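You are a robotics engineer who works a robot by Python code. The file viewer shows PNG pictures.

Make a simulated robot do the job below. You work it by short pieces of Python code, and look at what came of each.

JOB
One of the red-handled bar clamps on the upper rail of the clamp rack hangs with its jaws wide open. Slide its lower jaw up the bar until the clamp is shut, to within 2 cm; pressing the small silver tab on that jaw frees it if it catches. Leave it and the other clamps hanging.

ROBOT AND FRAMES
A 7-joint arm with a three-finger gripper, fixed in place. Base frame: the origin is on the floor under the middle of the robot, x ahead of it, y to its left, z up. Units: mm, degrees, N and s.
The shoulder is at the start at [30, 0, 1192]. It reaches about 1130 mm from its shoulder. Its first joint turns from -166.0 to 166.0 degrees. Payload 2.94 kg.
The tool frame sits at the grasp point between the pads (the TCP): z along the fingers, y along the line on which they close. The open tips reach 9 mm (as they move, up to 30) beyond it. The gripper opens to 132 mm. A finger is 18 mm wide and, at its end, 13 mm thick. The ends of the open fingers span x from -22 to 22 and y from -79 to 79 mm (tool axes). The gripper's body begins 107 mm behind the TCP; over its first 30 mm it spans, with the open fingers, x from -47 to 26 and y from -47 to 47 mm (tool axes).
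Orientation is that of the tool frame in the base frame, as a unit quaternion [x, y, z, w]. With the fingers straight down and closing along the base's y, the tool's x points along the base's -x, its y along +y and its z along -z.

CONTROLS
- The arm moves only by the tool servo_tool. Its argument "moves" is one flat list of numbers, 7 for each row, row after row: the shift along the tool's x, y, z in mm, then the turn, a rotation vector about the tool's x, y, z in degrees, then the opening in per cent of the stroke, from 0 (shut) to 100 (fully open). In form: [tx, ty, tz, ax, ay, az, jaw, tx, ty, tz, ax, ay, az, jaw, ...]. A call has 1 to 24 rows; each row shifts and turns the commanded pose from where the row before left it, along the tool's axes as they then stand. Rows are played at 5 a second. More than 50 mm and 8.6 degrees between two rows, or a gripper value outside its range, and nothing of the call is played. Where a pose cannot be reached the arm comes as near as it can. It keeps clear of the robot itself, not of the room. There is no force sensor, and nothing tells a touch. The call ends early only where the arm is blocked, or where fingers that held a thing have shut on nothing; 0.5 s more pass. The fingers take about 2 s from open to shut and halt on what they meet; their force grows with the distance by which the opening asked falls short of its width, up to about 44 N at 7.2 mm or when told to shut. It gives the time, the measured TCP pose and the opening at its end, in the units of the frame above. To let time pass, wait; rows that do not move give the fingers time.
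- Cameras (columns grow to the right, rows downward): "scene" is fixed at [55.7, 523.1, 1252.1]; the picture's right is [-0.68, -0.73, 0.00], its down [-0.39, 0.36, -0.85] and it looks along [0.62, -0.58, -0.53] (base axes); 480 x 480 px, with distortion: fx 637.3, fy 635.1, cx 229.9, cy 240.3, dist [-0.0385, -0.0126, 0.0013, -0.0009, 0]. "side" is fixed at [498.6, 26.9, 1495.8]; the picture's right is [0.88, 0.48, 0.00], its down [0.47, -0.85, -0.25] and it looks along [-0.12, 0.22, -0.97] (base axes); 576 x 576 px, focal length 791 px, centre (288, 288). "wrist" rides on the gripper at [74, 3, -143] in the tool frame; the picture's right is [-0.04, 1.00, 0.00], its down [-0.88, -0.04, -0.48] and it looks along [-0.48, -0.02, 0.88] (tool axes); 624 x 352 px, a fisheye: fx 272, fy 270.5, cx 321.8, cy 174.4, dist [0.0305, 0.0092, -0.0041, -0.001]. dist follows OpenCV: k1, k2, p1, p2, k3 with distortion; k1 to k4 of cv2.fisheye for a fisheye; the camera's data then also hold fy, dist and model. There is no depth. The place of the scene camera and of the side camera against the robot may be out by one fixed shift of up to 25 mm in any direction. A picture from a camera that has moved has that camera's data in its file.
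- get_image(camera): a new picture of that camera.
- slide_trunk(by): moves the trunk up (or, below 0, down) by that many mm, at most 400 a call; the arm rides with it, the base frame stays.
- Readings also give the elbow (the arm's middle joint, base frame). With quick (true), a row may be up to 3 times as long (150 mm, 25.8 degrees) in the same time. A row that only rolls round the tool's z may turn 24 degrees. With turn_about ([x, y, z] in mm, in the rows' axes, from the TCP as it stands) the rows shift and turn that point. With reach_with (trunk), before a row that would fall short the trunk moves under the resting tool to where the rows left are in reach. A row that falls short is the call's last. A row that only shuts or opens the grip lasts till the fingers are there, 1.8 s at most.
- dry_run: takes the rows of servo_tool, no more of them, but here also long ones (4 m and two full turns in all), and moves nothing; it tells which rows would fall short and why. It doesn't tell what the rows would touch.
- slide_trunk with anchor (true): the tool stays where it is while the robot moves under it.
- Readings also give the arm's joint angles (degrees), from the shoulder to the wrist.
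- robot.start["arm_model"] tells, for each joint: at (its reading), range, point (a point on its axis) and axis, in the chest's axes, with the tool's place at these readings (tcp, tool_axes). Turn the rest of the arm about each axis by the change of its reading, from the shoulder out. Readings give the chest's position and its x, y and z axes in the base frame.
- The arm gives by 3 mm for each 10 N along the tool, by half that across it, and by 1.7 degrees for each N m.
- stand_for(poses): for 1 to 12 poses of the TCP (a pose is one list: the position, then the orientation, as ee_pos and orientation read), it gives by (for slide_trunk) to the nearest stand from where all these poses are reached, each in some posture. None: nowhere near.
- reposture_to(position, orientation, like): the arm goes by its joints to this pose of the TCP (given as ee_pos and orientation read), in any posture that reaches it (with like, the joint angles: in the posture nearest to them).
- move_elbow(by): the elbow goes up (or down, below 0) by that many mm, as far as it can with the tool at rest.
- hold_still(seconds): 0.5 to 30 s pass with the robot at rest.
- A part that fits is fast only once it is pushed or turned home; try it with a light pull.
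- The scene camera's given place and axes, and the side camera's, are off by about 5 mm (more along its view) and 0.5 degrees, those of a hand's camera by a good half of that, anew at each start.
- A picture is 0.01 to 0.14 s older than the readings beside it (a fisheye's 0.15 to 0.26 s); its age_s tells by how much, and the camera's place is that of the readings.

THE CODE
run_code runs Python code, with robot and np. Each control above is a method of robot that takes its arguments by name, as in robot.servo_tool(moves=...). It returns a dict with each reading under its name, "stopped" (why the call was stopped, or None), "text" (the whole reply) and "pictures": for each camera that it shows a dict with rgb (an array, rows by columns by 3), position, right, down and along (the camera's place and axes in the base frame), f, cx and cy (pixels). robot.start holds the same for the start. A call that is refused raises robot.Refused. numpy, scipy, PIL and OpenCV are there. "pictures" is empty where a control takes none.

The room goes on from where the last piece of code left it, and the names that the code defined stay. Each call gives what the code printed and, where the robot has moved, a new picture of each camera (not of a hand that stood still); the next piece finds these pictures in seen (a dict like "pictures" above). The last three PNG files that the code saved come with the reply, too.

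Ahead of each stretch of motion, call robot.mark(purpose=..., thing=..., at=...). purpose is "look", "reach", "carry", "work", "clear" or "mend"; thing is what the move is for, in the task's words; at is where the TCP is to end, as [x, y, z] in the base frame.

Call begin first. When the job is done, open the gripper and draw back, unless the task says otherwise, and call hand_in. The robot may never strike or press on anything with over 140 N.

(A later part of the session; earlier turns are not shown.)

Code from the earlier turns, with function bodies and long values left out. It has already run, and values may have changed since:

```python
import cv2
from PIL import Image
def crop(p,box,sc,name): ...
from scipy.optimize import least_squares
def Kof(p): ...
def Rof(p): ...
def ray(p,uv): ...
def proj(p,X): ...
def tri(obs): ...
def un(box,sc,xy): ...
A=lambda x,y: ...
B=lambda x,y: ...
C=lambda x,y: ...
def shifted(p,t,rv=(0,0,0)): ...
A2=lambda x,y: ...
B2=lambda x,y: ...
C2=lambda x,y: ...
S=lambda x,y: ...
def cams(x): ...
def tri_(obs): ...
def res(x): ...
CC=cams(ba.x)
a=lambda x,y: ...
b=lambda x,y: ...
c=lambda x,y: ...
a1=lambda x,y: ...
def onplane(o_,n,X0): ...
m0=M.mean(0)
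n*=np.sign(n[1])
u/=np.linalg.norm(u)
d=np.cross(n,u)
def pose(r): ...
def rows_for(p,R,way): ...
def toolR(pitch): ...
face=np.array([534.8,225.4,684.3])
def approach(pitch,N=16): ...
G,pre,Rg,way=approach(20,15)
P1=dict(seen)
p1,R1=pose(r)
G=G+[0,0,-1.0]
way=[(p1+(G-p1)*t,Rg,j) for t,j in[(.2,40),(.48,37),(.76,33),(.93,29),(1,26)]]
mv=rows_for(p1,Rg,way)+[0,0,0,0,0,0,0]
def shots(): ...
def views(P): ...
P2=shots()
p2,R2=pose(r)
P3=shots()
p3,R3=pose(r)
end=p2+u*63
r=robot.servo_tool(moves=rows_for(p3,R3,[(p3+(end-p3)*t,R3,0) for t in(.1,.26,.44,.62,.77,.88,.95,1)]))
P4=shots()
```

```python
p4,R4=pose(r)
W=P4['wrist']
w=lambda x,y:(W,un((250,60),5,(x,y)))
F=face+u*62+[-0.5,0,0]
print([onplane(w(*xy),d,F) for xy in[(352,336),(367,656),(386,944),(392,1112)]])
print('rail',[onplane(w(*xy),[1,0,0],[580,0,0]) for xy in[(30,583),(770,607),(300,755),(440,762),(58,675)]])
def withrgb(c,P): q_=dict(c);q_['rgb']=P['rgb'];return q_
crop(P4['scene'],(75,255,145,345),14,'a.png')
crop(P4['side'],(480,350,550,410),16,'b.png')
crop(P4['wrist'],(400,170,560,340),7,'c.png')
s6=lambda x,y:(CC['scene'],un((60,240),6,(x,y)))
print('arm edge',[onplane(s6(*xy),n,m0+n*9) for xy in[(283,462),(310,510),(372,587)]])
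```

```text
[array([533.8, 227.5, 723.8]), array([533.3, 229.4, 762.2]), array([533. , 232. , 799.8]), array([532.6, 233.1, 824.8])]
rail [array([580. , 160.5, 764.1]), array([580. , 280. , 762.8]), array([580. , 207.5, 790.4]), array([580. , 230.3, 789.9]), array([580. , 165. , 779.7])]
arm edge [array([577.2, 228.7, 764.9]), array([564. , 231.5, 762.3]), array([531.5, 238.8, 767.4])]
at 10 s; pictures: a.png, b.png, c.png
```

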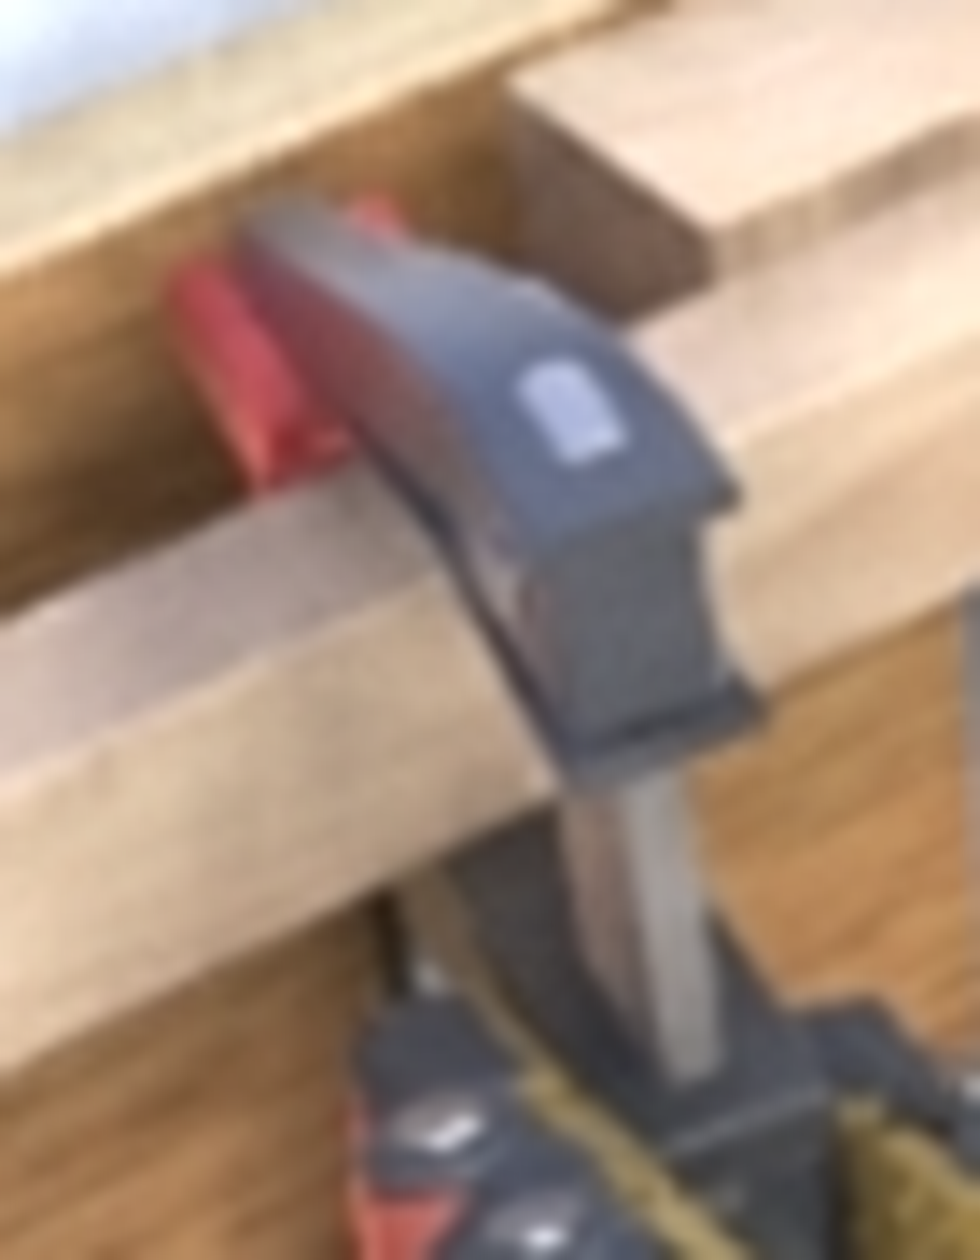

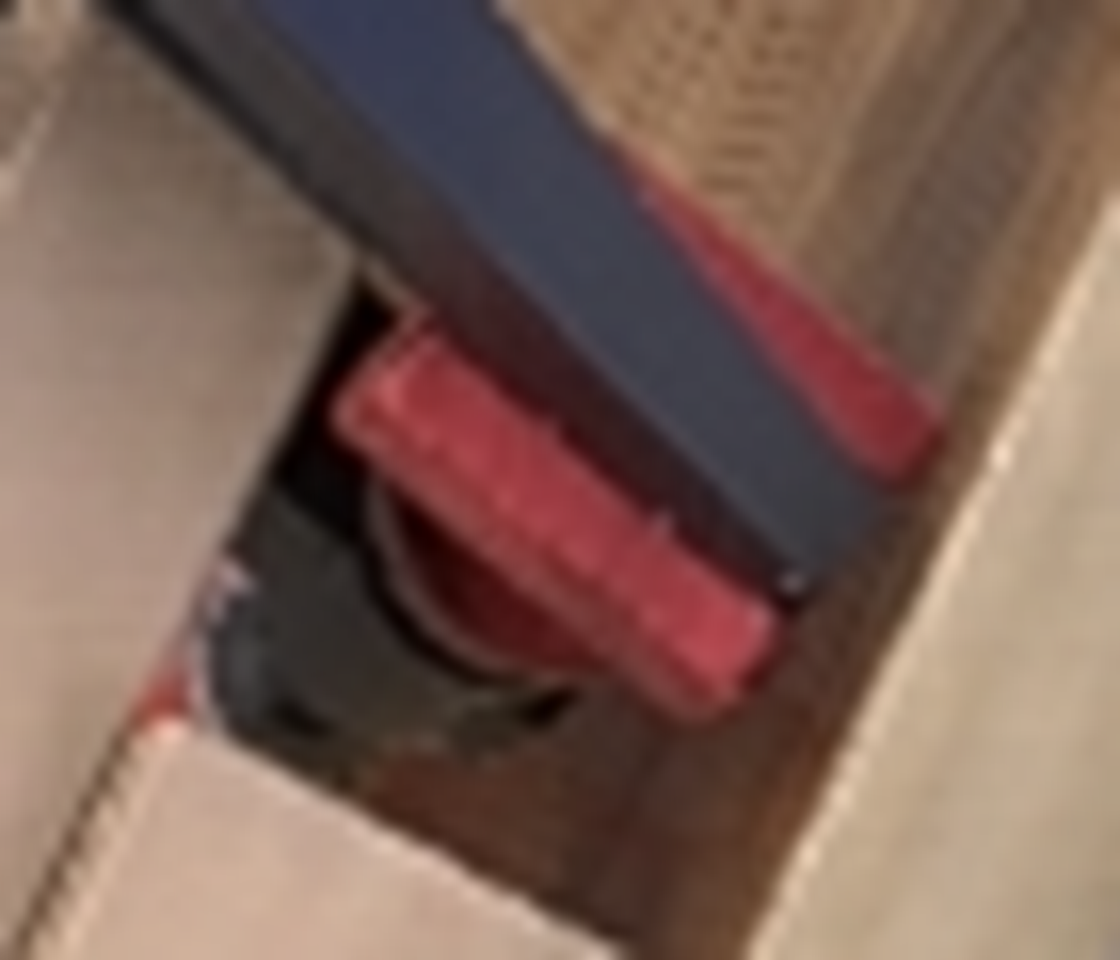

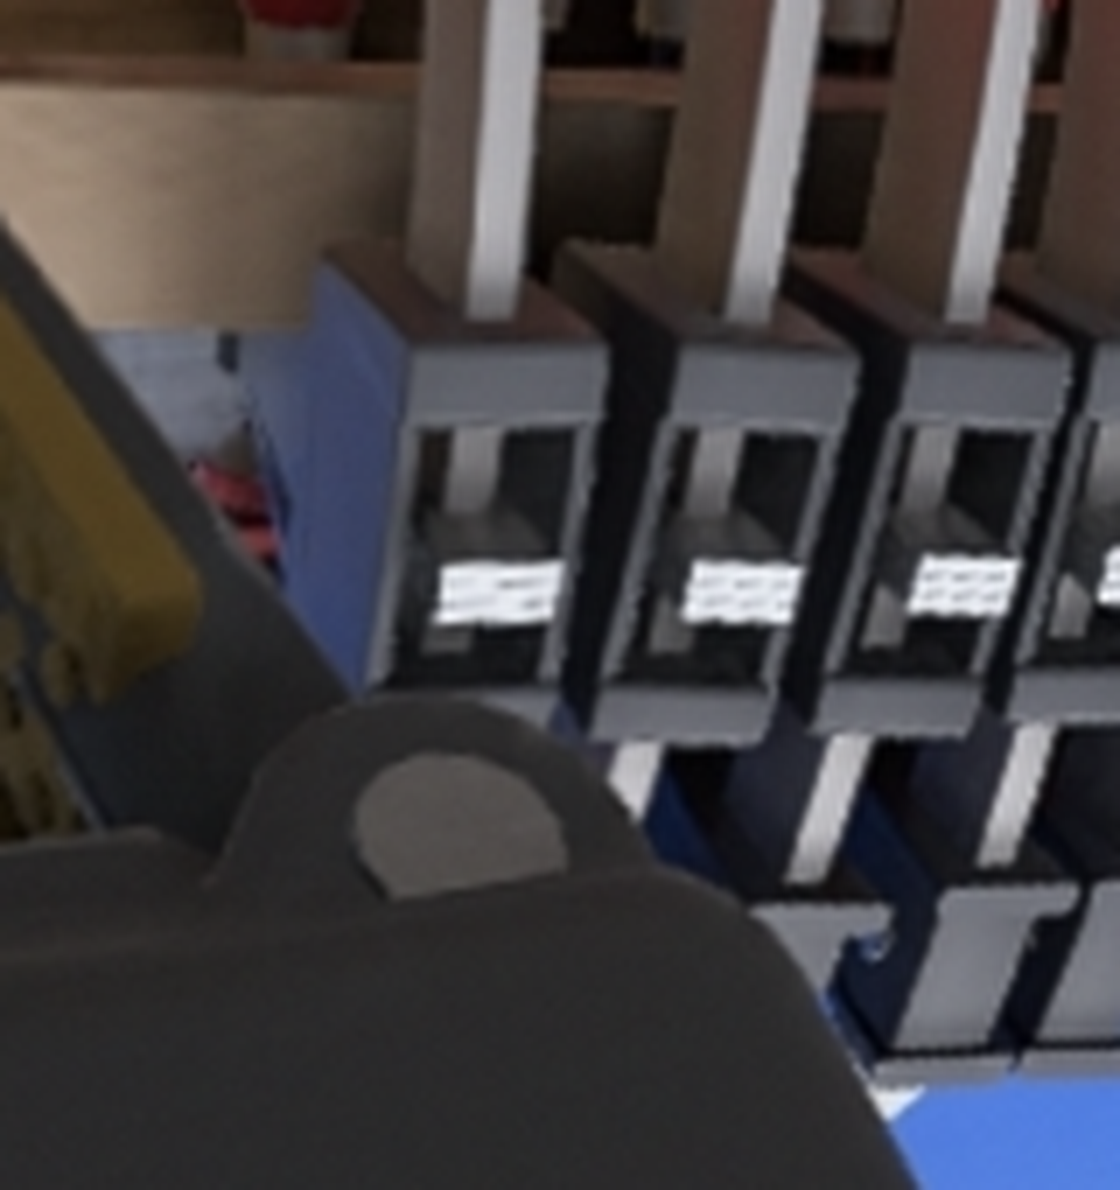

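```python
robot.mark(purpose='work',thing='lower jaw of the open bar clamp',at=[float(v) for v in p4+u*5])
r=robot.servo_tool(moves=rows_for(p4,R4,[(p4+u*t,R4,0) for t in(2,3.7,5)]));print(r['text'])
P5=shots();views(P5)
p5,R5=pose(r);print(p5-p4,np.degrees((R4.inv()*R5).as_rotvec()))
```

```text
t: 11.0
ee_pos: [531.8, 229.2, 751.8]
orientation: [0.077, 0.813, -0.08, 0.572]
gripper_width: 19.6
joint angles: [-48.4, 30.8, 85.2, 58.3, -116.6, 68.2, 172.5]
elbow: [228.9, 223.1, 1250.6]
joints allow a turn about the tool's z of: [0.0, -360.0]
trunk travel left (down, up): [-256.0, 284.0]
chest position: [6.7, 5.0, 1192.5]
chest axes: [[1.0, 0.0, -0.0048], [0.0, 1.0, -0.0044], [0.0048, 0.0044, 1.0]]
[-0.2 -0.7  1.6] [ 0.00744768  0.72792475 -0.08112242]
at 11 s; pictures: scene, wrist, side, a.png, b.png, c.png
```

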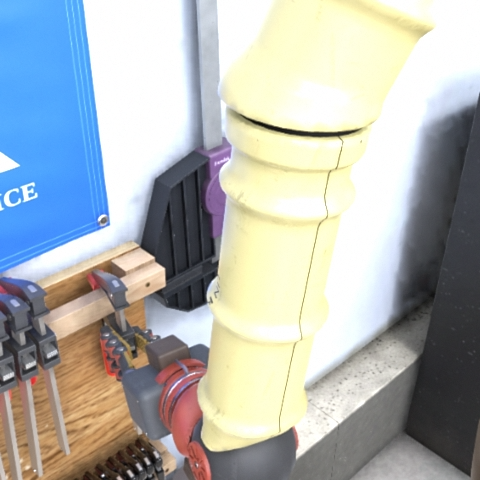

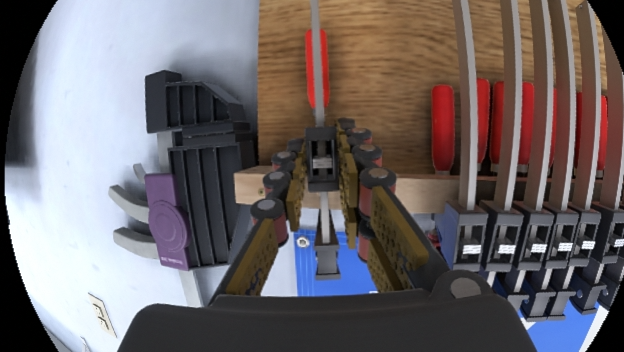

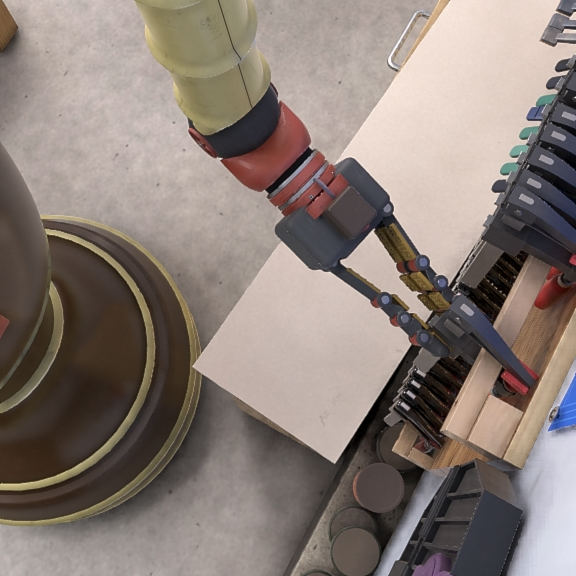

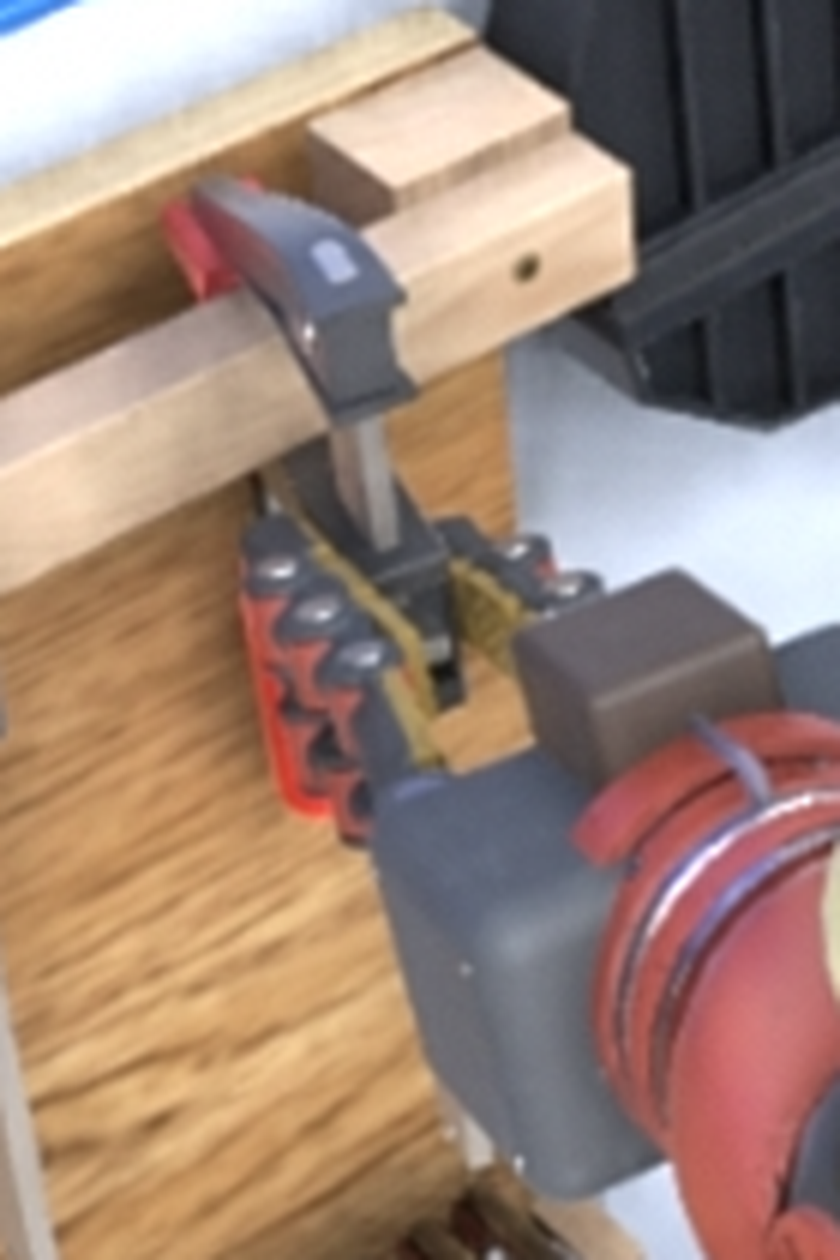

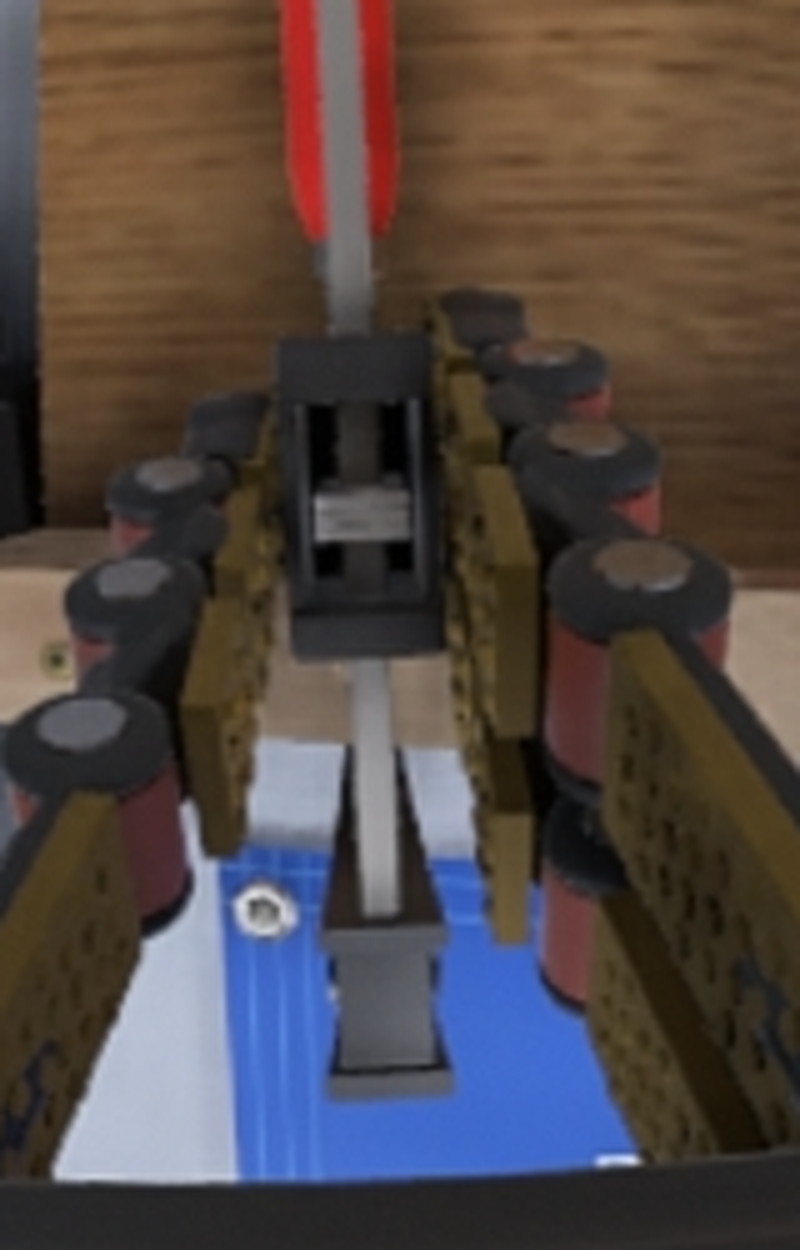

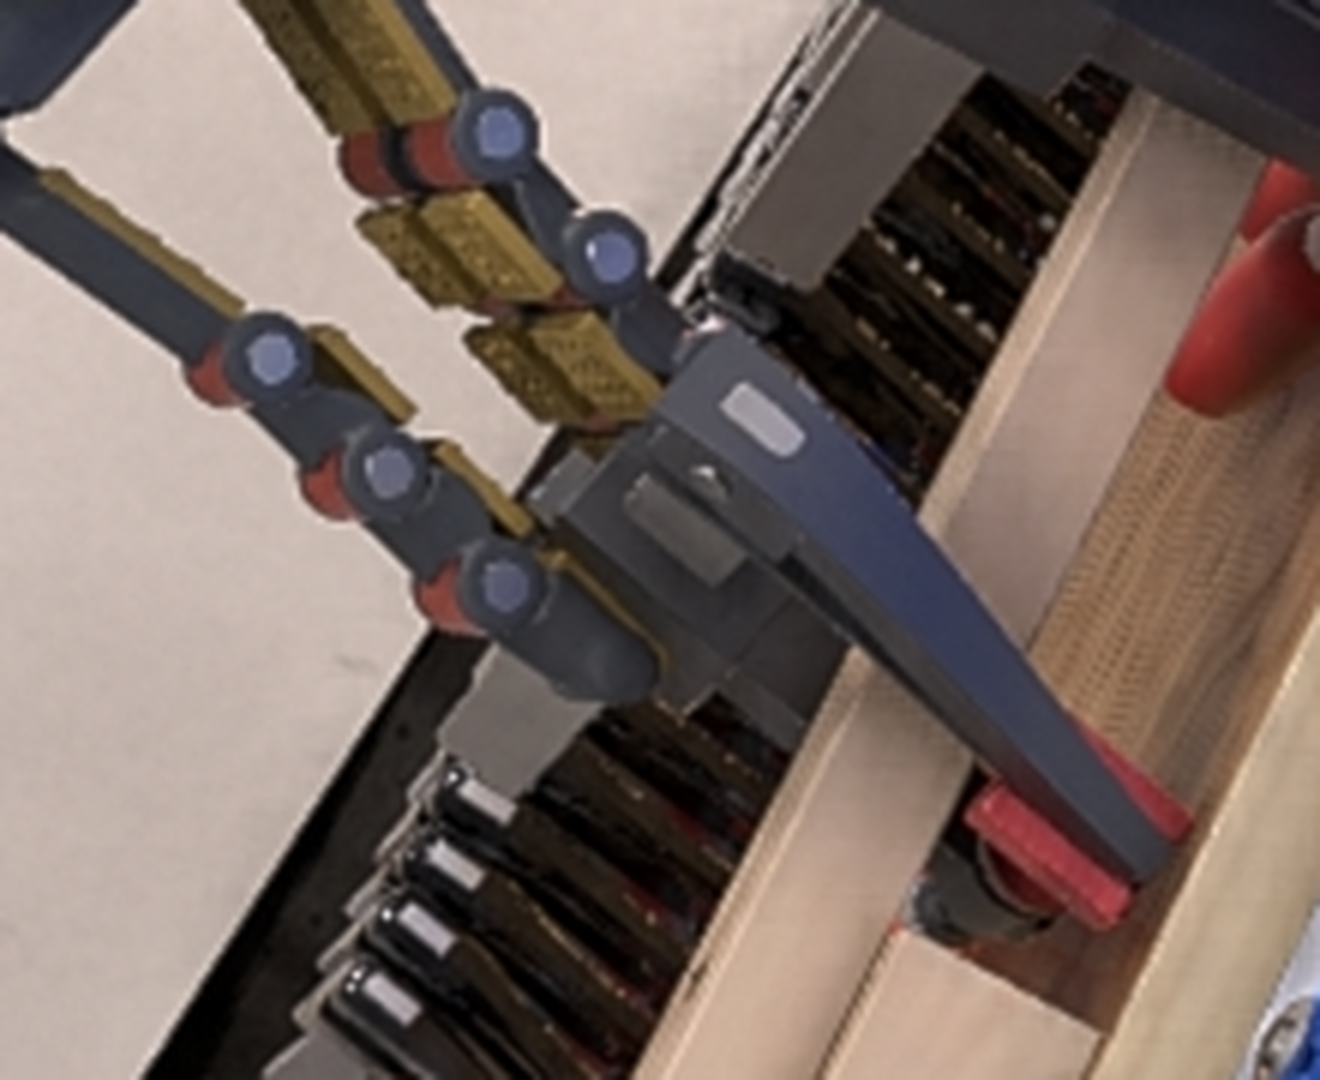

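```python
def grid(p,box,sc,name,gam=1):
    im=p['rgb'][box[1]:box[3],box[0]:box[2]]
    im=(255*(im/255.)**gam).astype(np.uint8)
    im=cv2.resize(im,None,fx=sc,fy=sc,interpolation=cv2.INTER_CUBIC);Image.fromarray(im).save(name);return im
grid(P1['scene'],(80,260,130,345),16,'a.png')
grid(P3['side'],(485,352,545,407),18,'b.png',.8)
grid(P5['side'],(485,352,545,407),18,'c.png',.7)
```

```text
at 11 s; pictures: a.png, b.png, c.png
```

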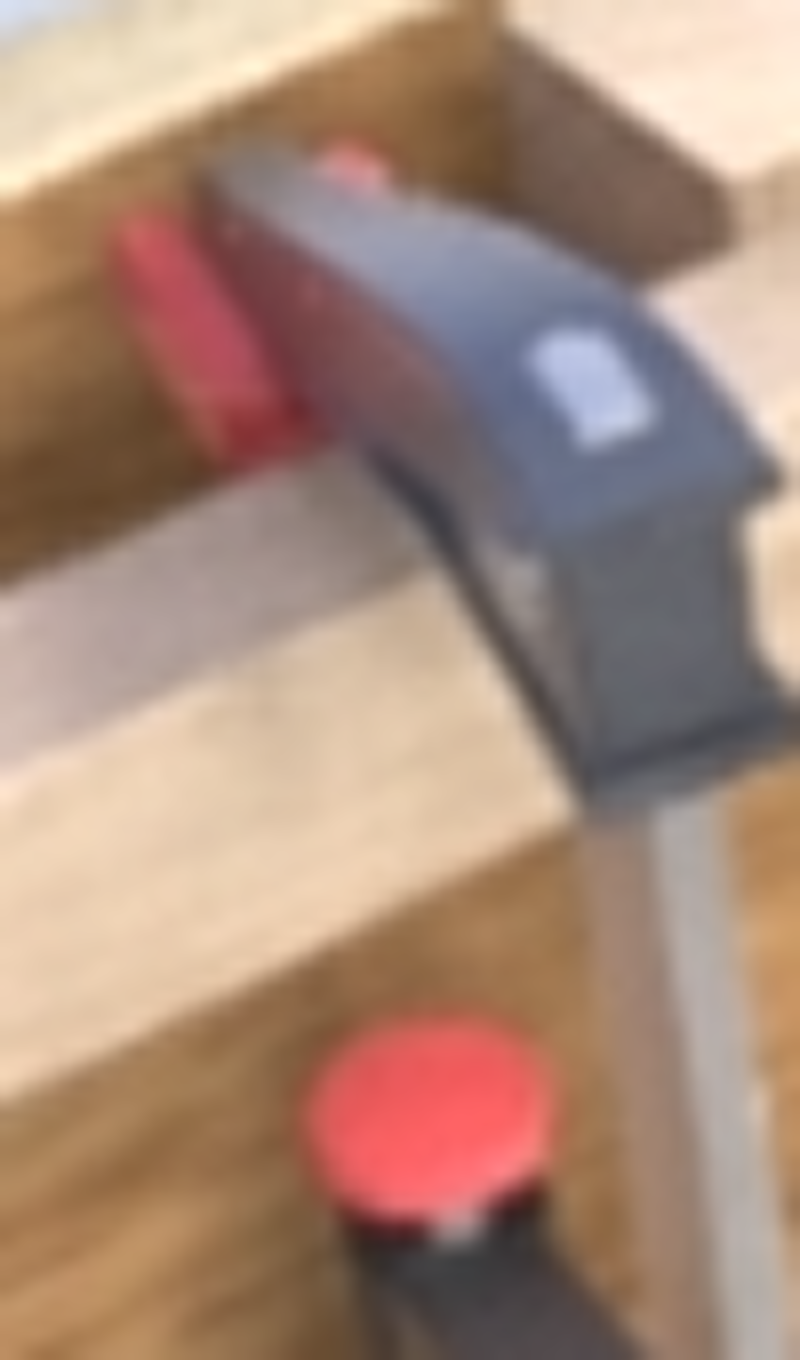

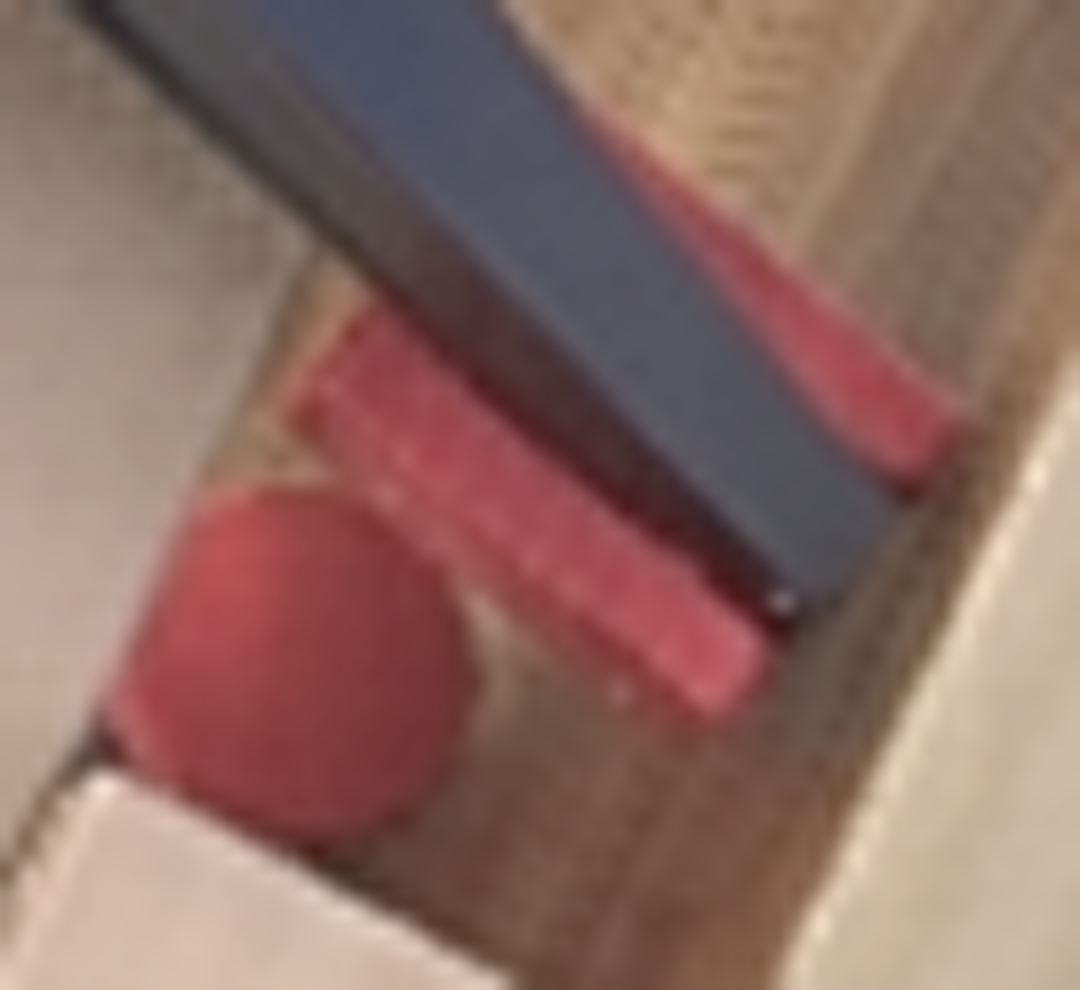

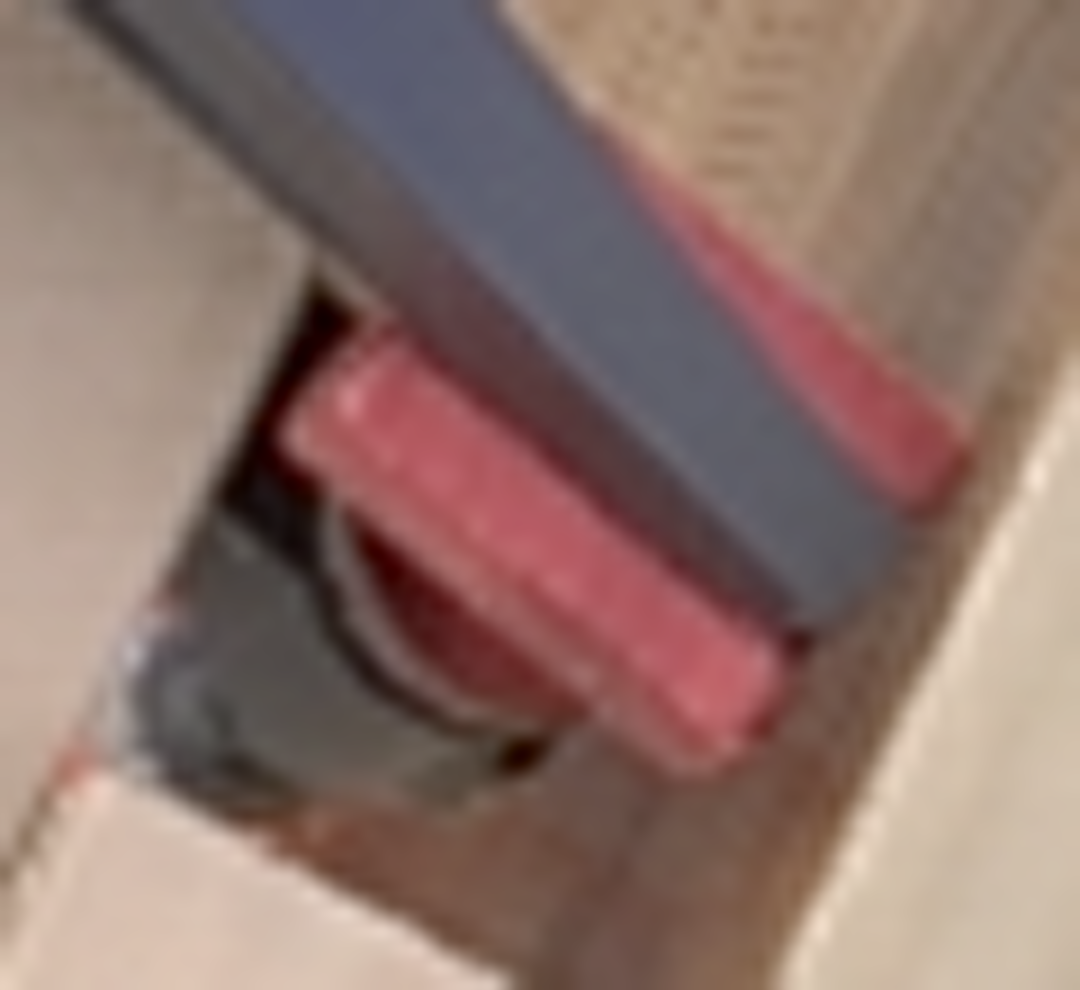

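```python
sa=lambda x,y:(CC['scene'],un((80,260),16,(x,y)))
sc_=lambda x,y:(CC['side'],un((485,352),18,(x,y)))
T0=np.array([628,209,795.])
tt=[onplane(sc_(*xy),u,T0) for xy in[(335,405),(738,740),(975,440)]];print(tt,np.linalg.norm(tt[0]-tt[1]),np.linalg.norm(tt[2]-tt[1]))
cen=(tt[0]+tt[2])/2
bb=[onplane(sc_(*xy),n,tt[0]) for xy in[(280,440),(685,778)]];print('pad thickness',[(tt[0]-x)@u for x in bb])
rim=[onplane(sc_(*xy),u,[620,209,728]) for xy in[(300,487),(478,680),(310,838),(135,670)]];print('diam',np.linalg.norm(rim[0]-rim[2]),np.linalg.norm(rim[1]-rim[3]))
arc=[(345,520),(372,608),(430,675),(500,712),(580,715)]
def f(x,rad): 
    Cn=cen-u*x[0]+d*x[1];o=[]
    for xy in arc:
        o_,dd=ray(*sc_(*xy));X=o_+dd*((Cn-o_)@u)/(dd@u);o.append(np.linalg.norm(X-Cn)-rad)
    return o
for rad in(9.5,10,10.5):
    z=least_squares(f,[20,0],args=(rad,));print(rad,z.x,z.fun.round(2))
ts=[onplane(sa(*xy),u,T0) for xy in[(222,410),(110,228),(350,140)]];print(ts,np.linalg.norm(ts[0]-ts[1]),np.linalg.norm(ts[2]-ts[1]))
cs=(ts[0]+ts[2])/2
print('thick',(ts[0]-onplane(sa(228,478),n,ts[0]))@u,(ts[0]-onplane(sa(228,478),d,ts[0]))@u)
print('start top-to-top',(cs-onplane(sa(432,1113),n,cs))@u,(cs-onplane(sa(432,1113),d,cs))@u)
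# head-to-jaw distance in wrist pictures
def hj(W,box,sc,F,xs):
    Z=[onplane((W,un(box,sc,xy)),d,F)@u for xy in xs];return np.diff(Z).round(1)
print(hj(P1['wrist'],(260,80),6,face,[(358,140),(371,421),(403,1078),(410,1220)]))
print(hj(P4['wrist'],(250,60),5,F,[(352,336),(367,656),(386,944),(392,1112)]))
print(hj(P5['wrist'],(250,60),5,F,[(352,336),(367,657),(386,926),(392,1100)]))
print('neighbour',hj(P4['wrist'],(400,170),7,[535,345,800],[(765,348),(675,741),(815,903)]),hj(P4['wrist'],(400,170),7,[535,370,800],[(990,348),(895,733),(1010,886),(945,1082)]))
```

```text
[array([602.9, 205.2, 794.8]), array([626.5, 199.8, 795.4]), array([630.6, 218.7, 794.6])] 24.217349153034913 19.356135978030306
pad thickness [np.float64(9.607348299002416), np.float64(10.381491292040039)]
diam 18.626325456192383 18.114634967340645
9.5 [23.92841445  1.21993396] [ 0.04 -0.05 -0.03  0.08 -0.03]
10 [22.06176853  1.03338167] [-0.08 -0.01  0.05  0.11 -0.15]
10.5 [20.21684512  0.84944319] [-0.18  0.04  0.14  0.14 -0.25]
[array([605.5, 225.4, 794. ]), array([630.8, 219.3, 794.6]), array([627.6, 199.7, 795.4])] 26.03190350320156 19.87561319808776
thick 7.7479514164226115 6.28725154834629
start top-to-top 83.75167105261681 85.20796297006996
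[38.4 97.2 24.9]
[38.4 37.7 25. ]
[38.9 35.3 25.6]
neighbour [38.6 23.5] [38.6 23.2 26. ]
at 11 s; pictures: none, as the robot has not moved
```

```python
back=p5-R5.apply([0,0,1])*120
robot.mark(purpose='clear',thing='lower jaw of the open bar clamp',at=[float(v) for v in back])
r=robot.servo_tool(moves=[0,0,0,0,0,0,42]);print(r['text'])
P6=shots();views(P6)
```

```text
t: 12.2
ee_pos: [533.3, 229.4, 755.8]
orientation: [0.077, 0.808, -0.081, 0.579]
gripper_width: 56.0
joint angles: [-48.5, 31.1, 85.1, 57.9, -116.4, 69.1, 172.2]
elbow: [225.5, 222.7, 1251.3]
joints allow a turn about the tool's z of: [0.0, -360.0]
trunk travel left (down, up): [-256.0, 284.0]
chest position: [4.8, 3.4, 1193.9]
chest axes: [[1.0, 0.0, -0.0034], [0.0, 1.0, -0.0036], [0.0034, 0.0036, 1.0]]
at 12 s; pictures: scene, wrist, side, a.png, b.png, c.png
```

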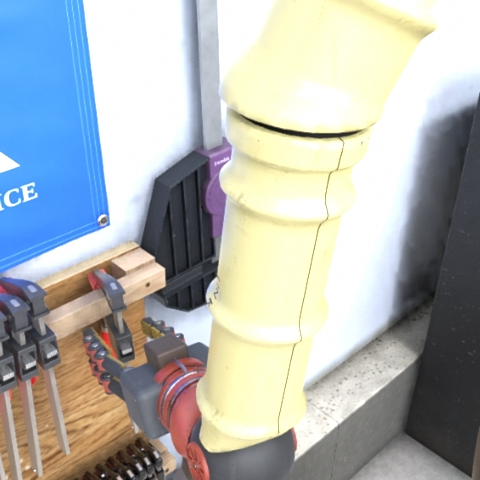

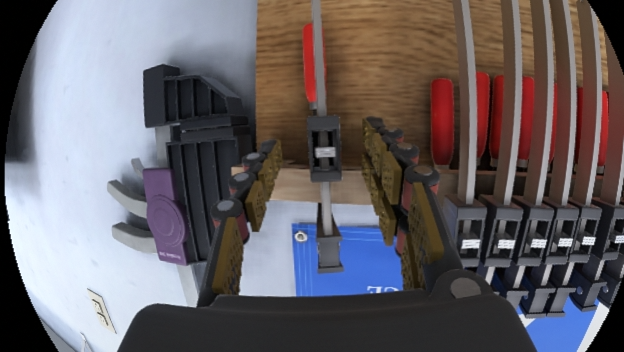

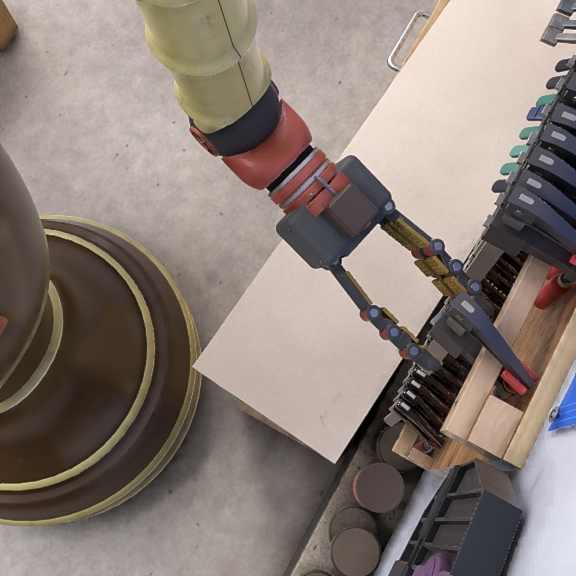

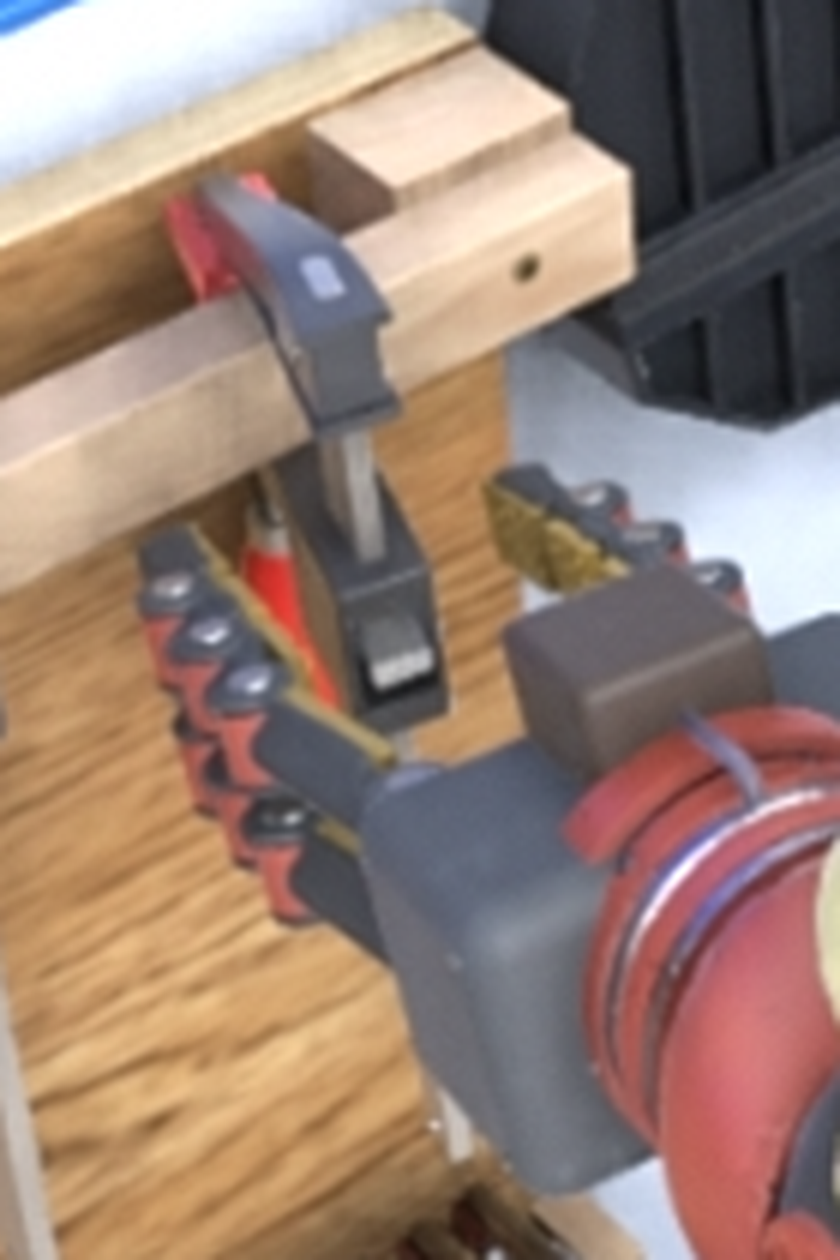

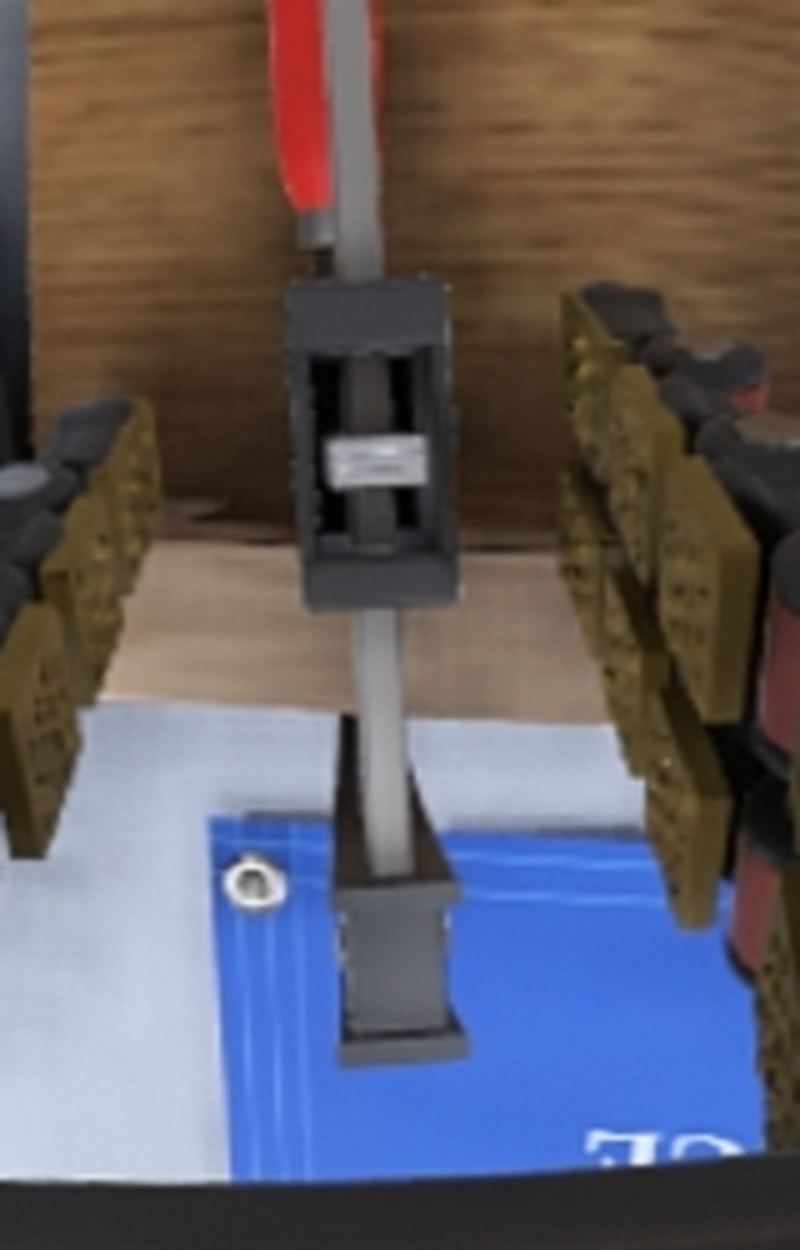

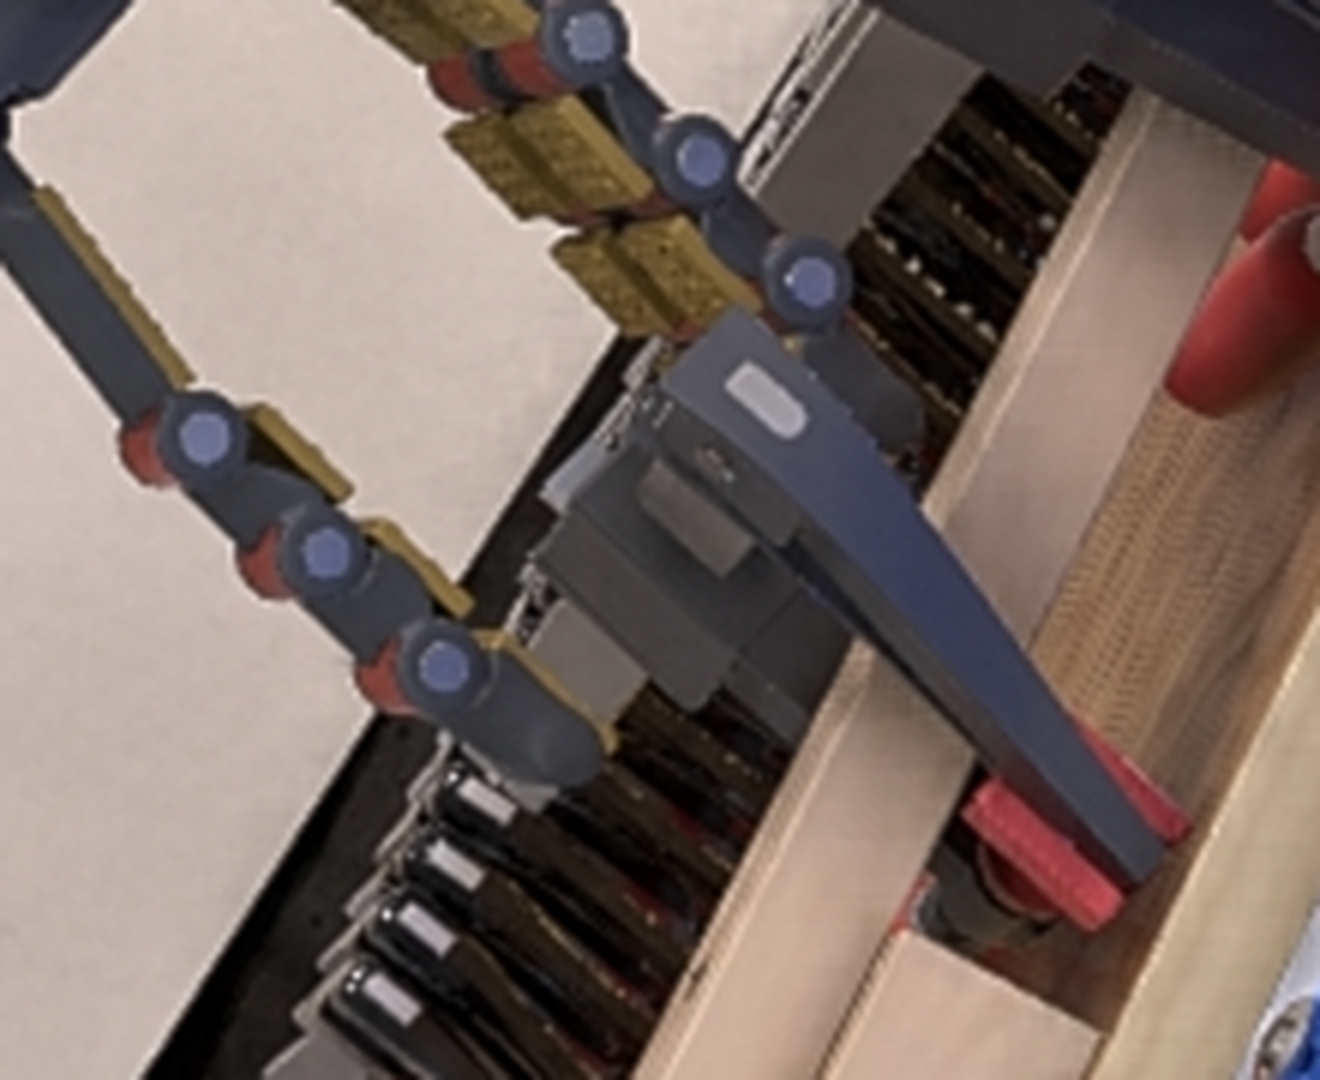

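```python
m=hj(P6['wrist'],(250,60),5,F,[(368,281),(385,609),(400,884),(405,1061)]);print(m)
assert m[1]<38
p6,R6=pose(r)
back=p6-R6.apply([0,0,1])*120
mv=rows_for(p6,R6,[(p6+(back-p6)*t,R6,j) for t,j in[(.08,42),(.25,46),(.48,54),(.72,62),(.9,70),(1,75)]])
dr=robot.dry_run(moves=mv)['text'];print(dr)
if 'every row' in dr:
    r=robot.servo_tool(moves=mv);print(r['text'])
    P7=shots();views(P7)
```

```text
[39.1 35.3 25.5]
every row is in reach
t: 13.9
ee_pos: [422.4, 254.8, 792.5]
orientation: [0.077, 0.81, -0.082, 0.576]
gripper_width: 98.9
joint angles: [-65.1, 18.5, 91.5, 65.3, -100.0, 70.4, 172.6]
elbow: [141.5, 244.3, 1289.2]
joints allow a turn about the tool's z of: [0.0, -360.0]
trunk travel left (down, up): [-256.0, 284.0]
chest position: [1.8, 4.6, 1192.5]
chest axes: [[1.0, -0.0001, -0.0022], [0.0, 1.0, -0.0039], [0.0022, 0.0039, 1.0]]
at 14 s; pictures: scene, wrist, side, a.png, b.png, c.png
```

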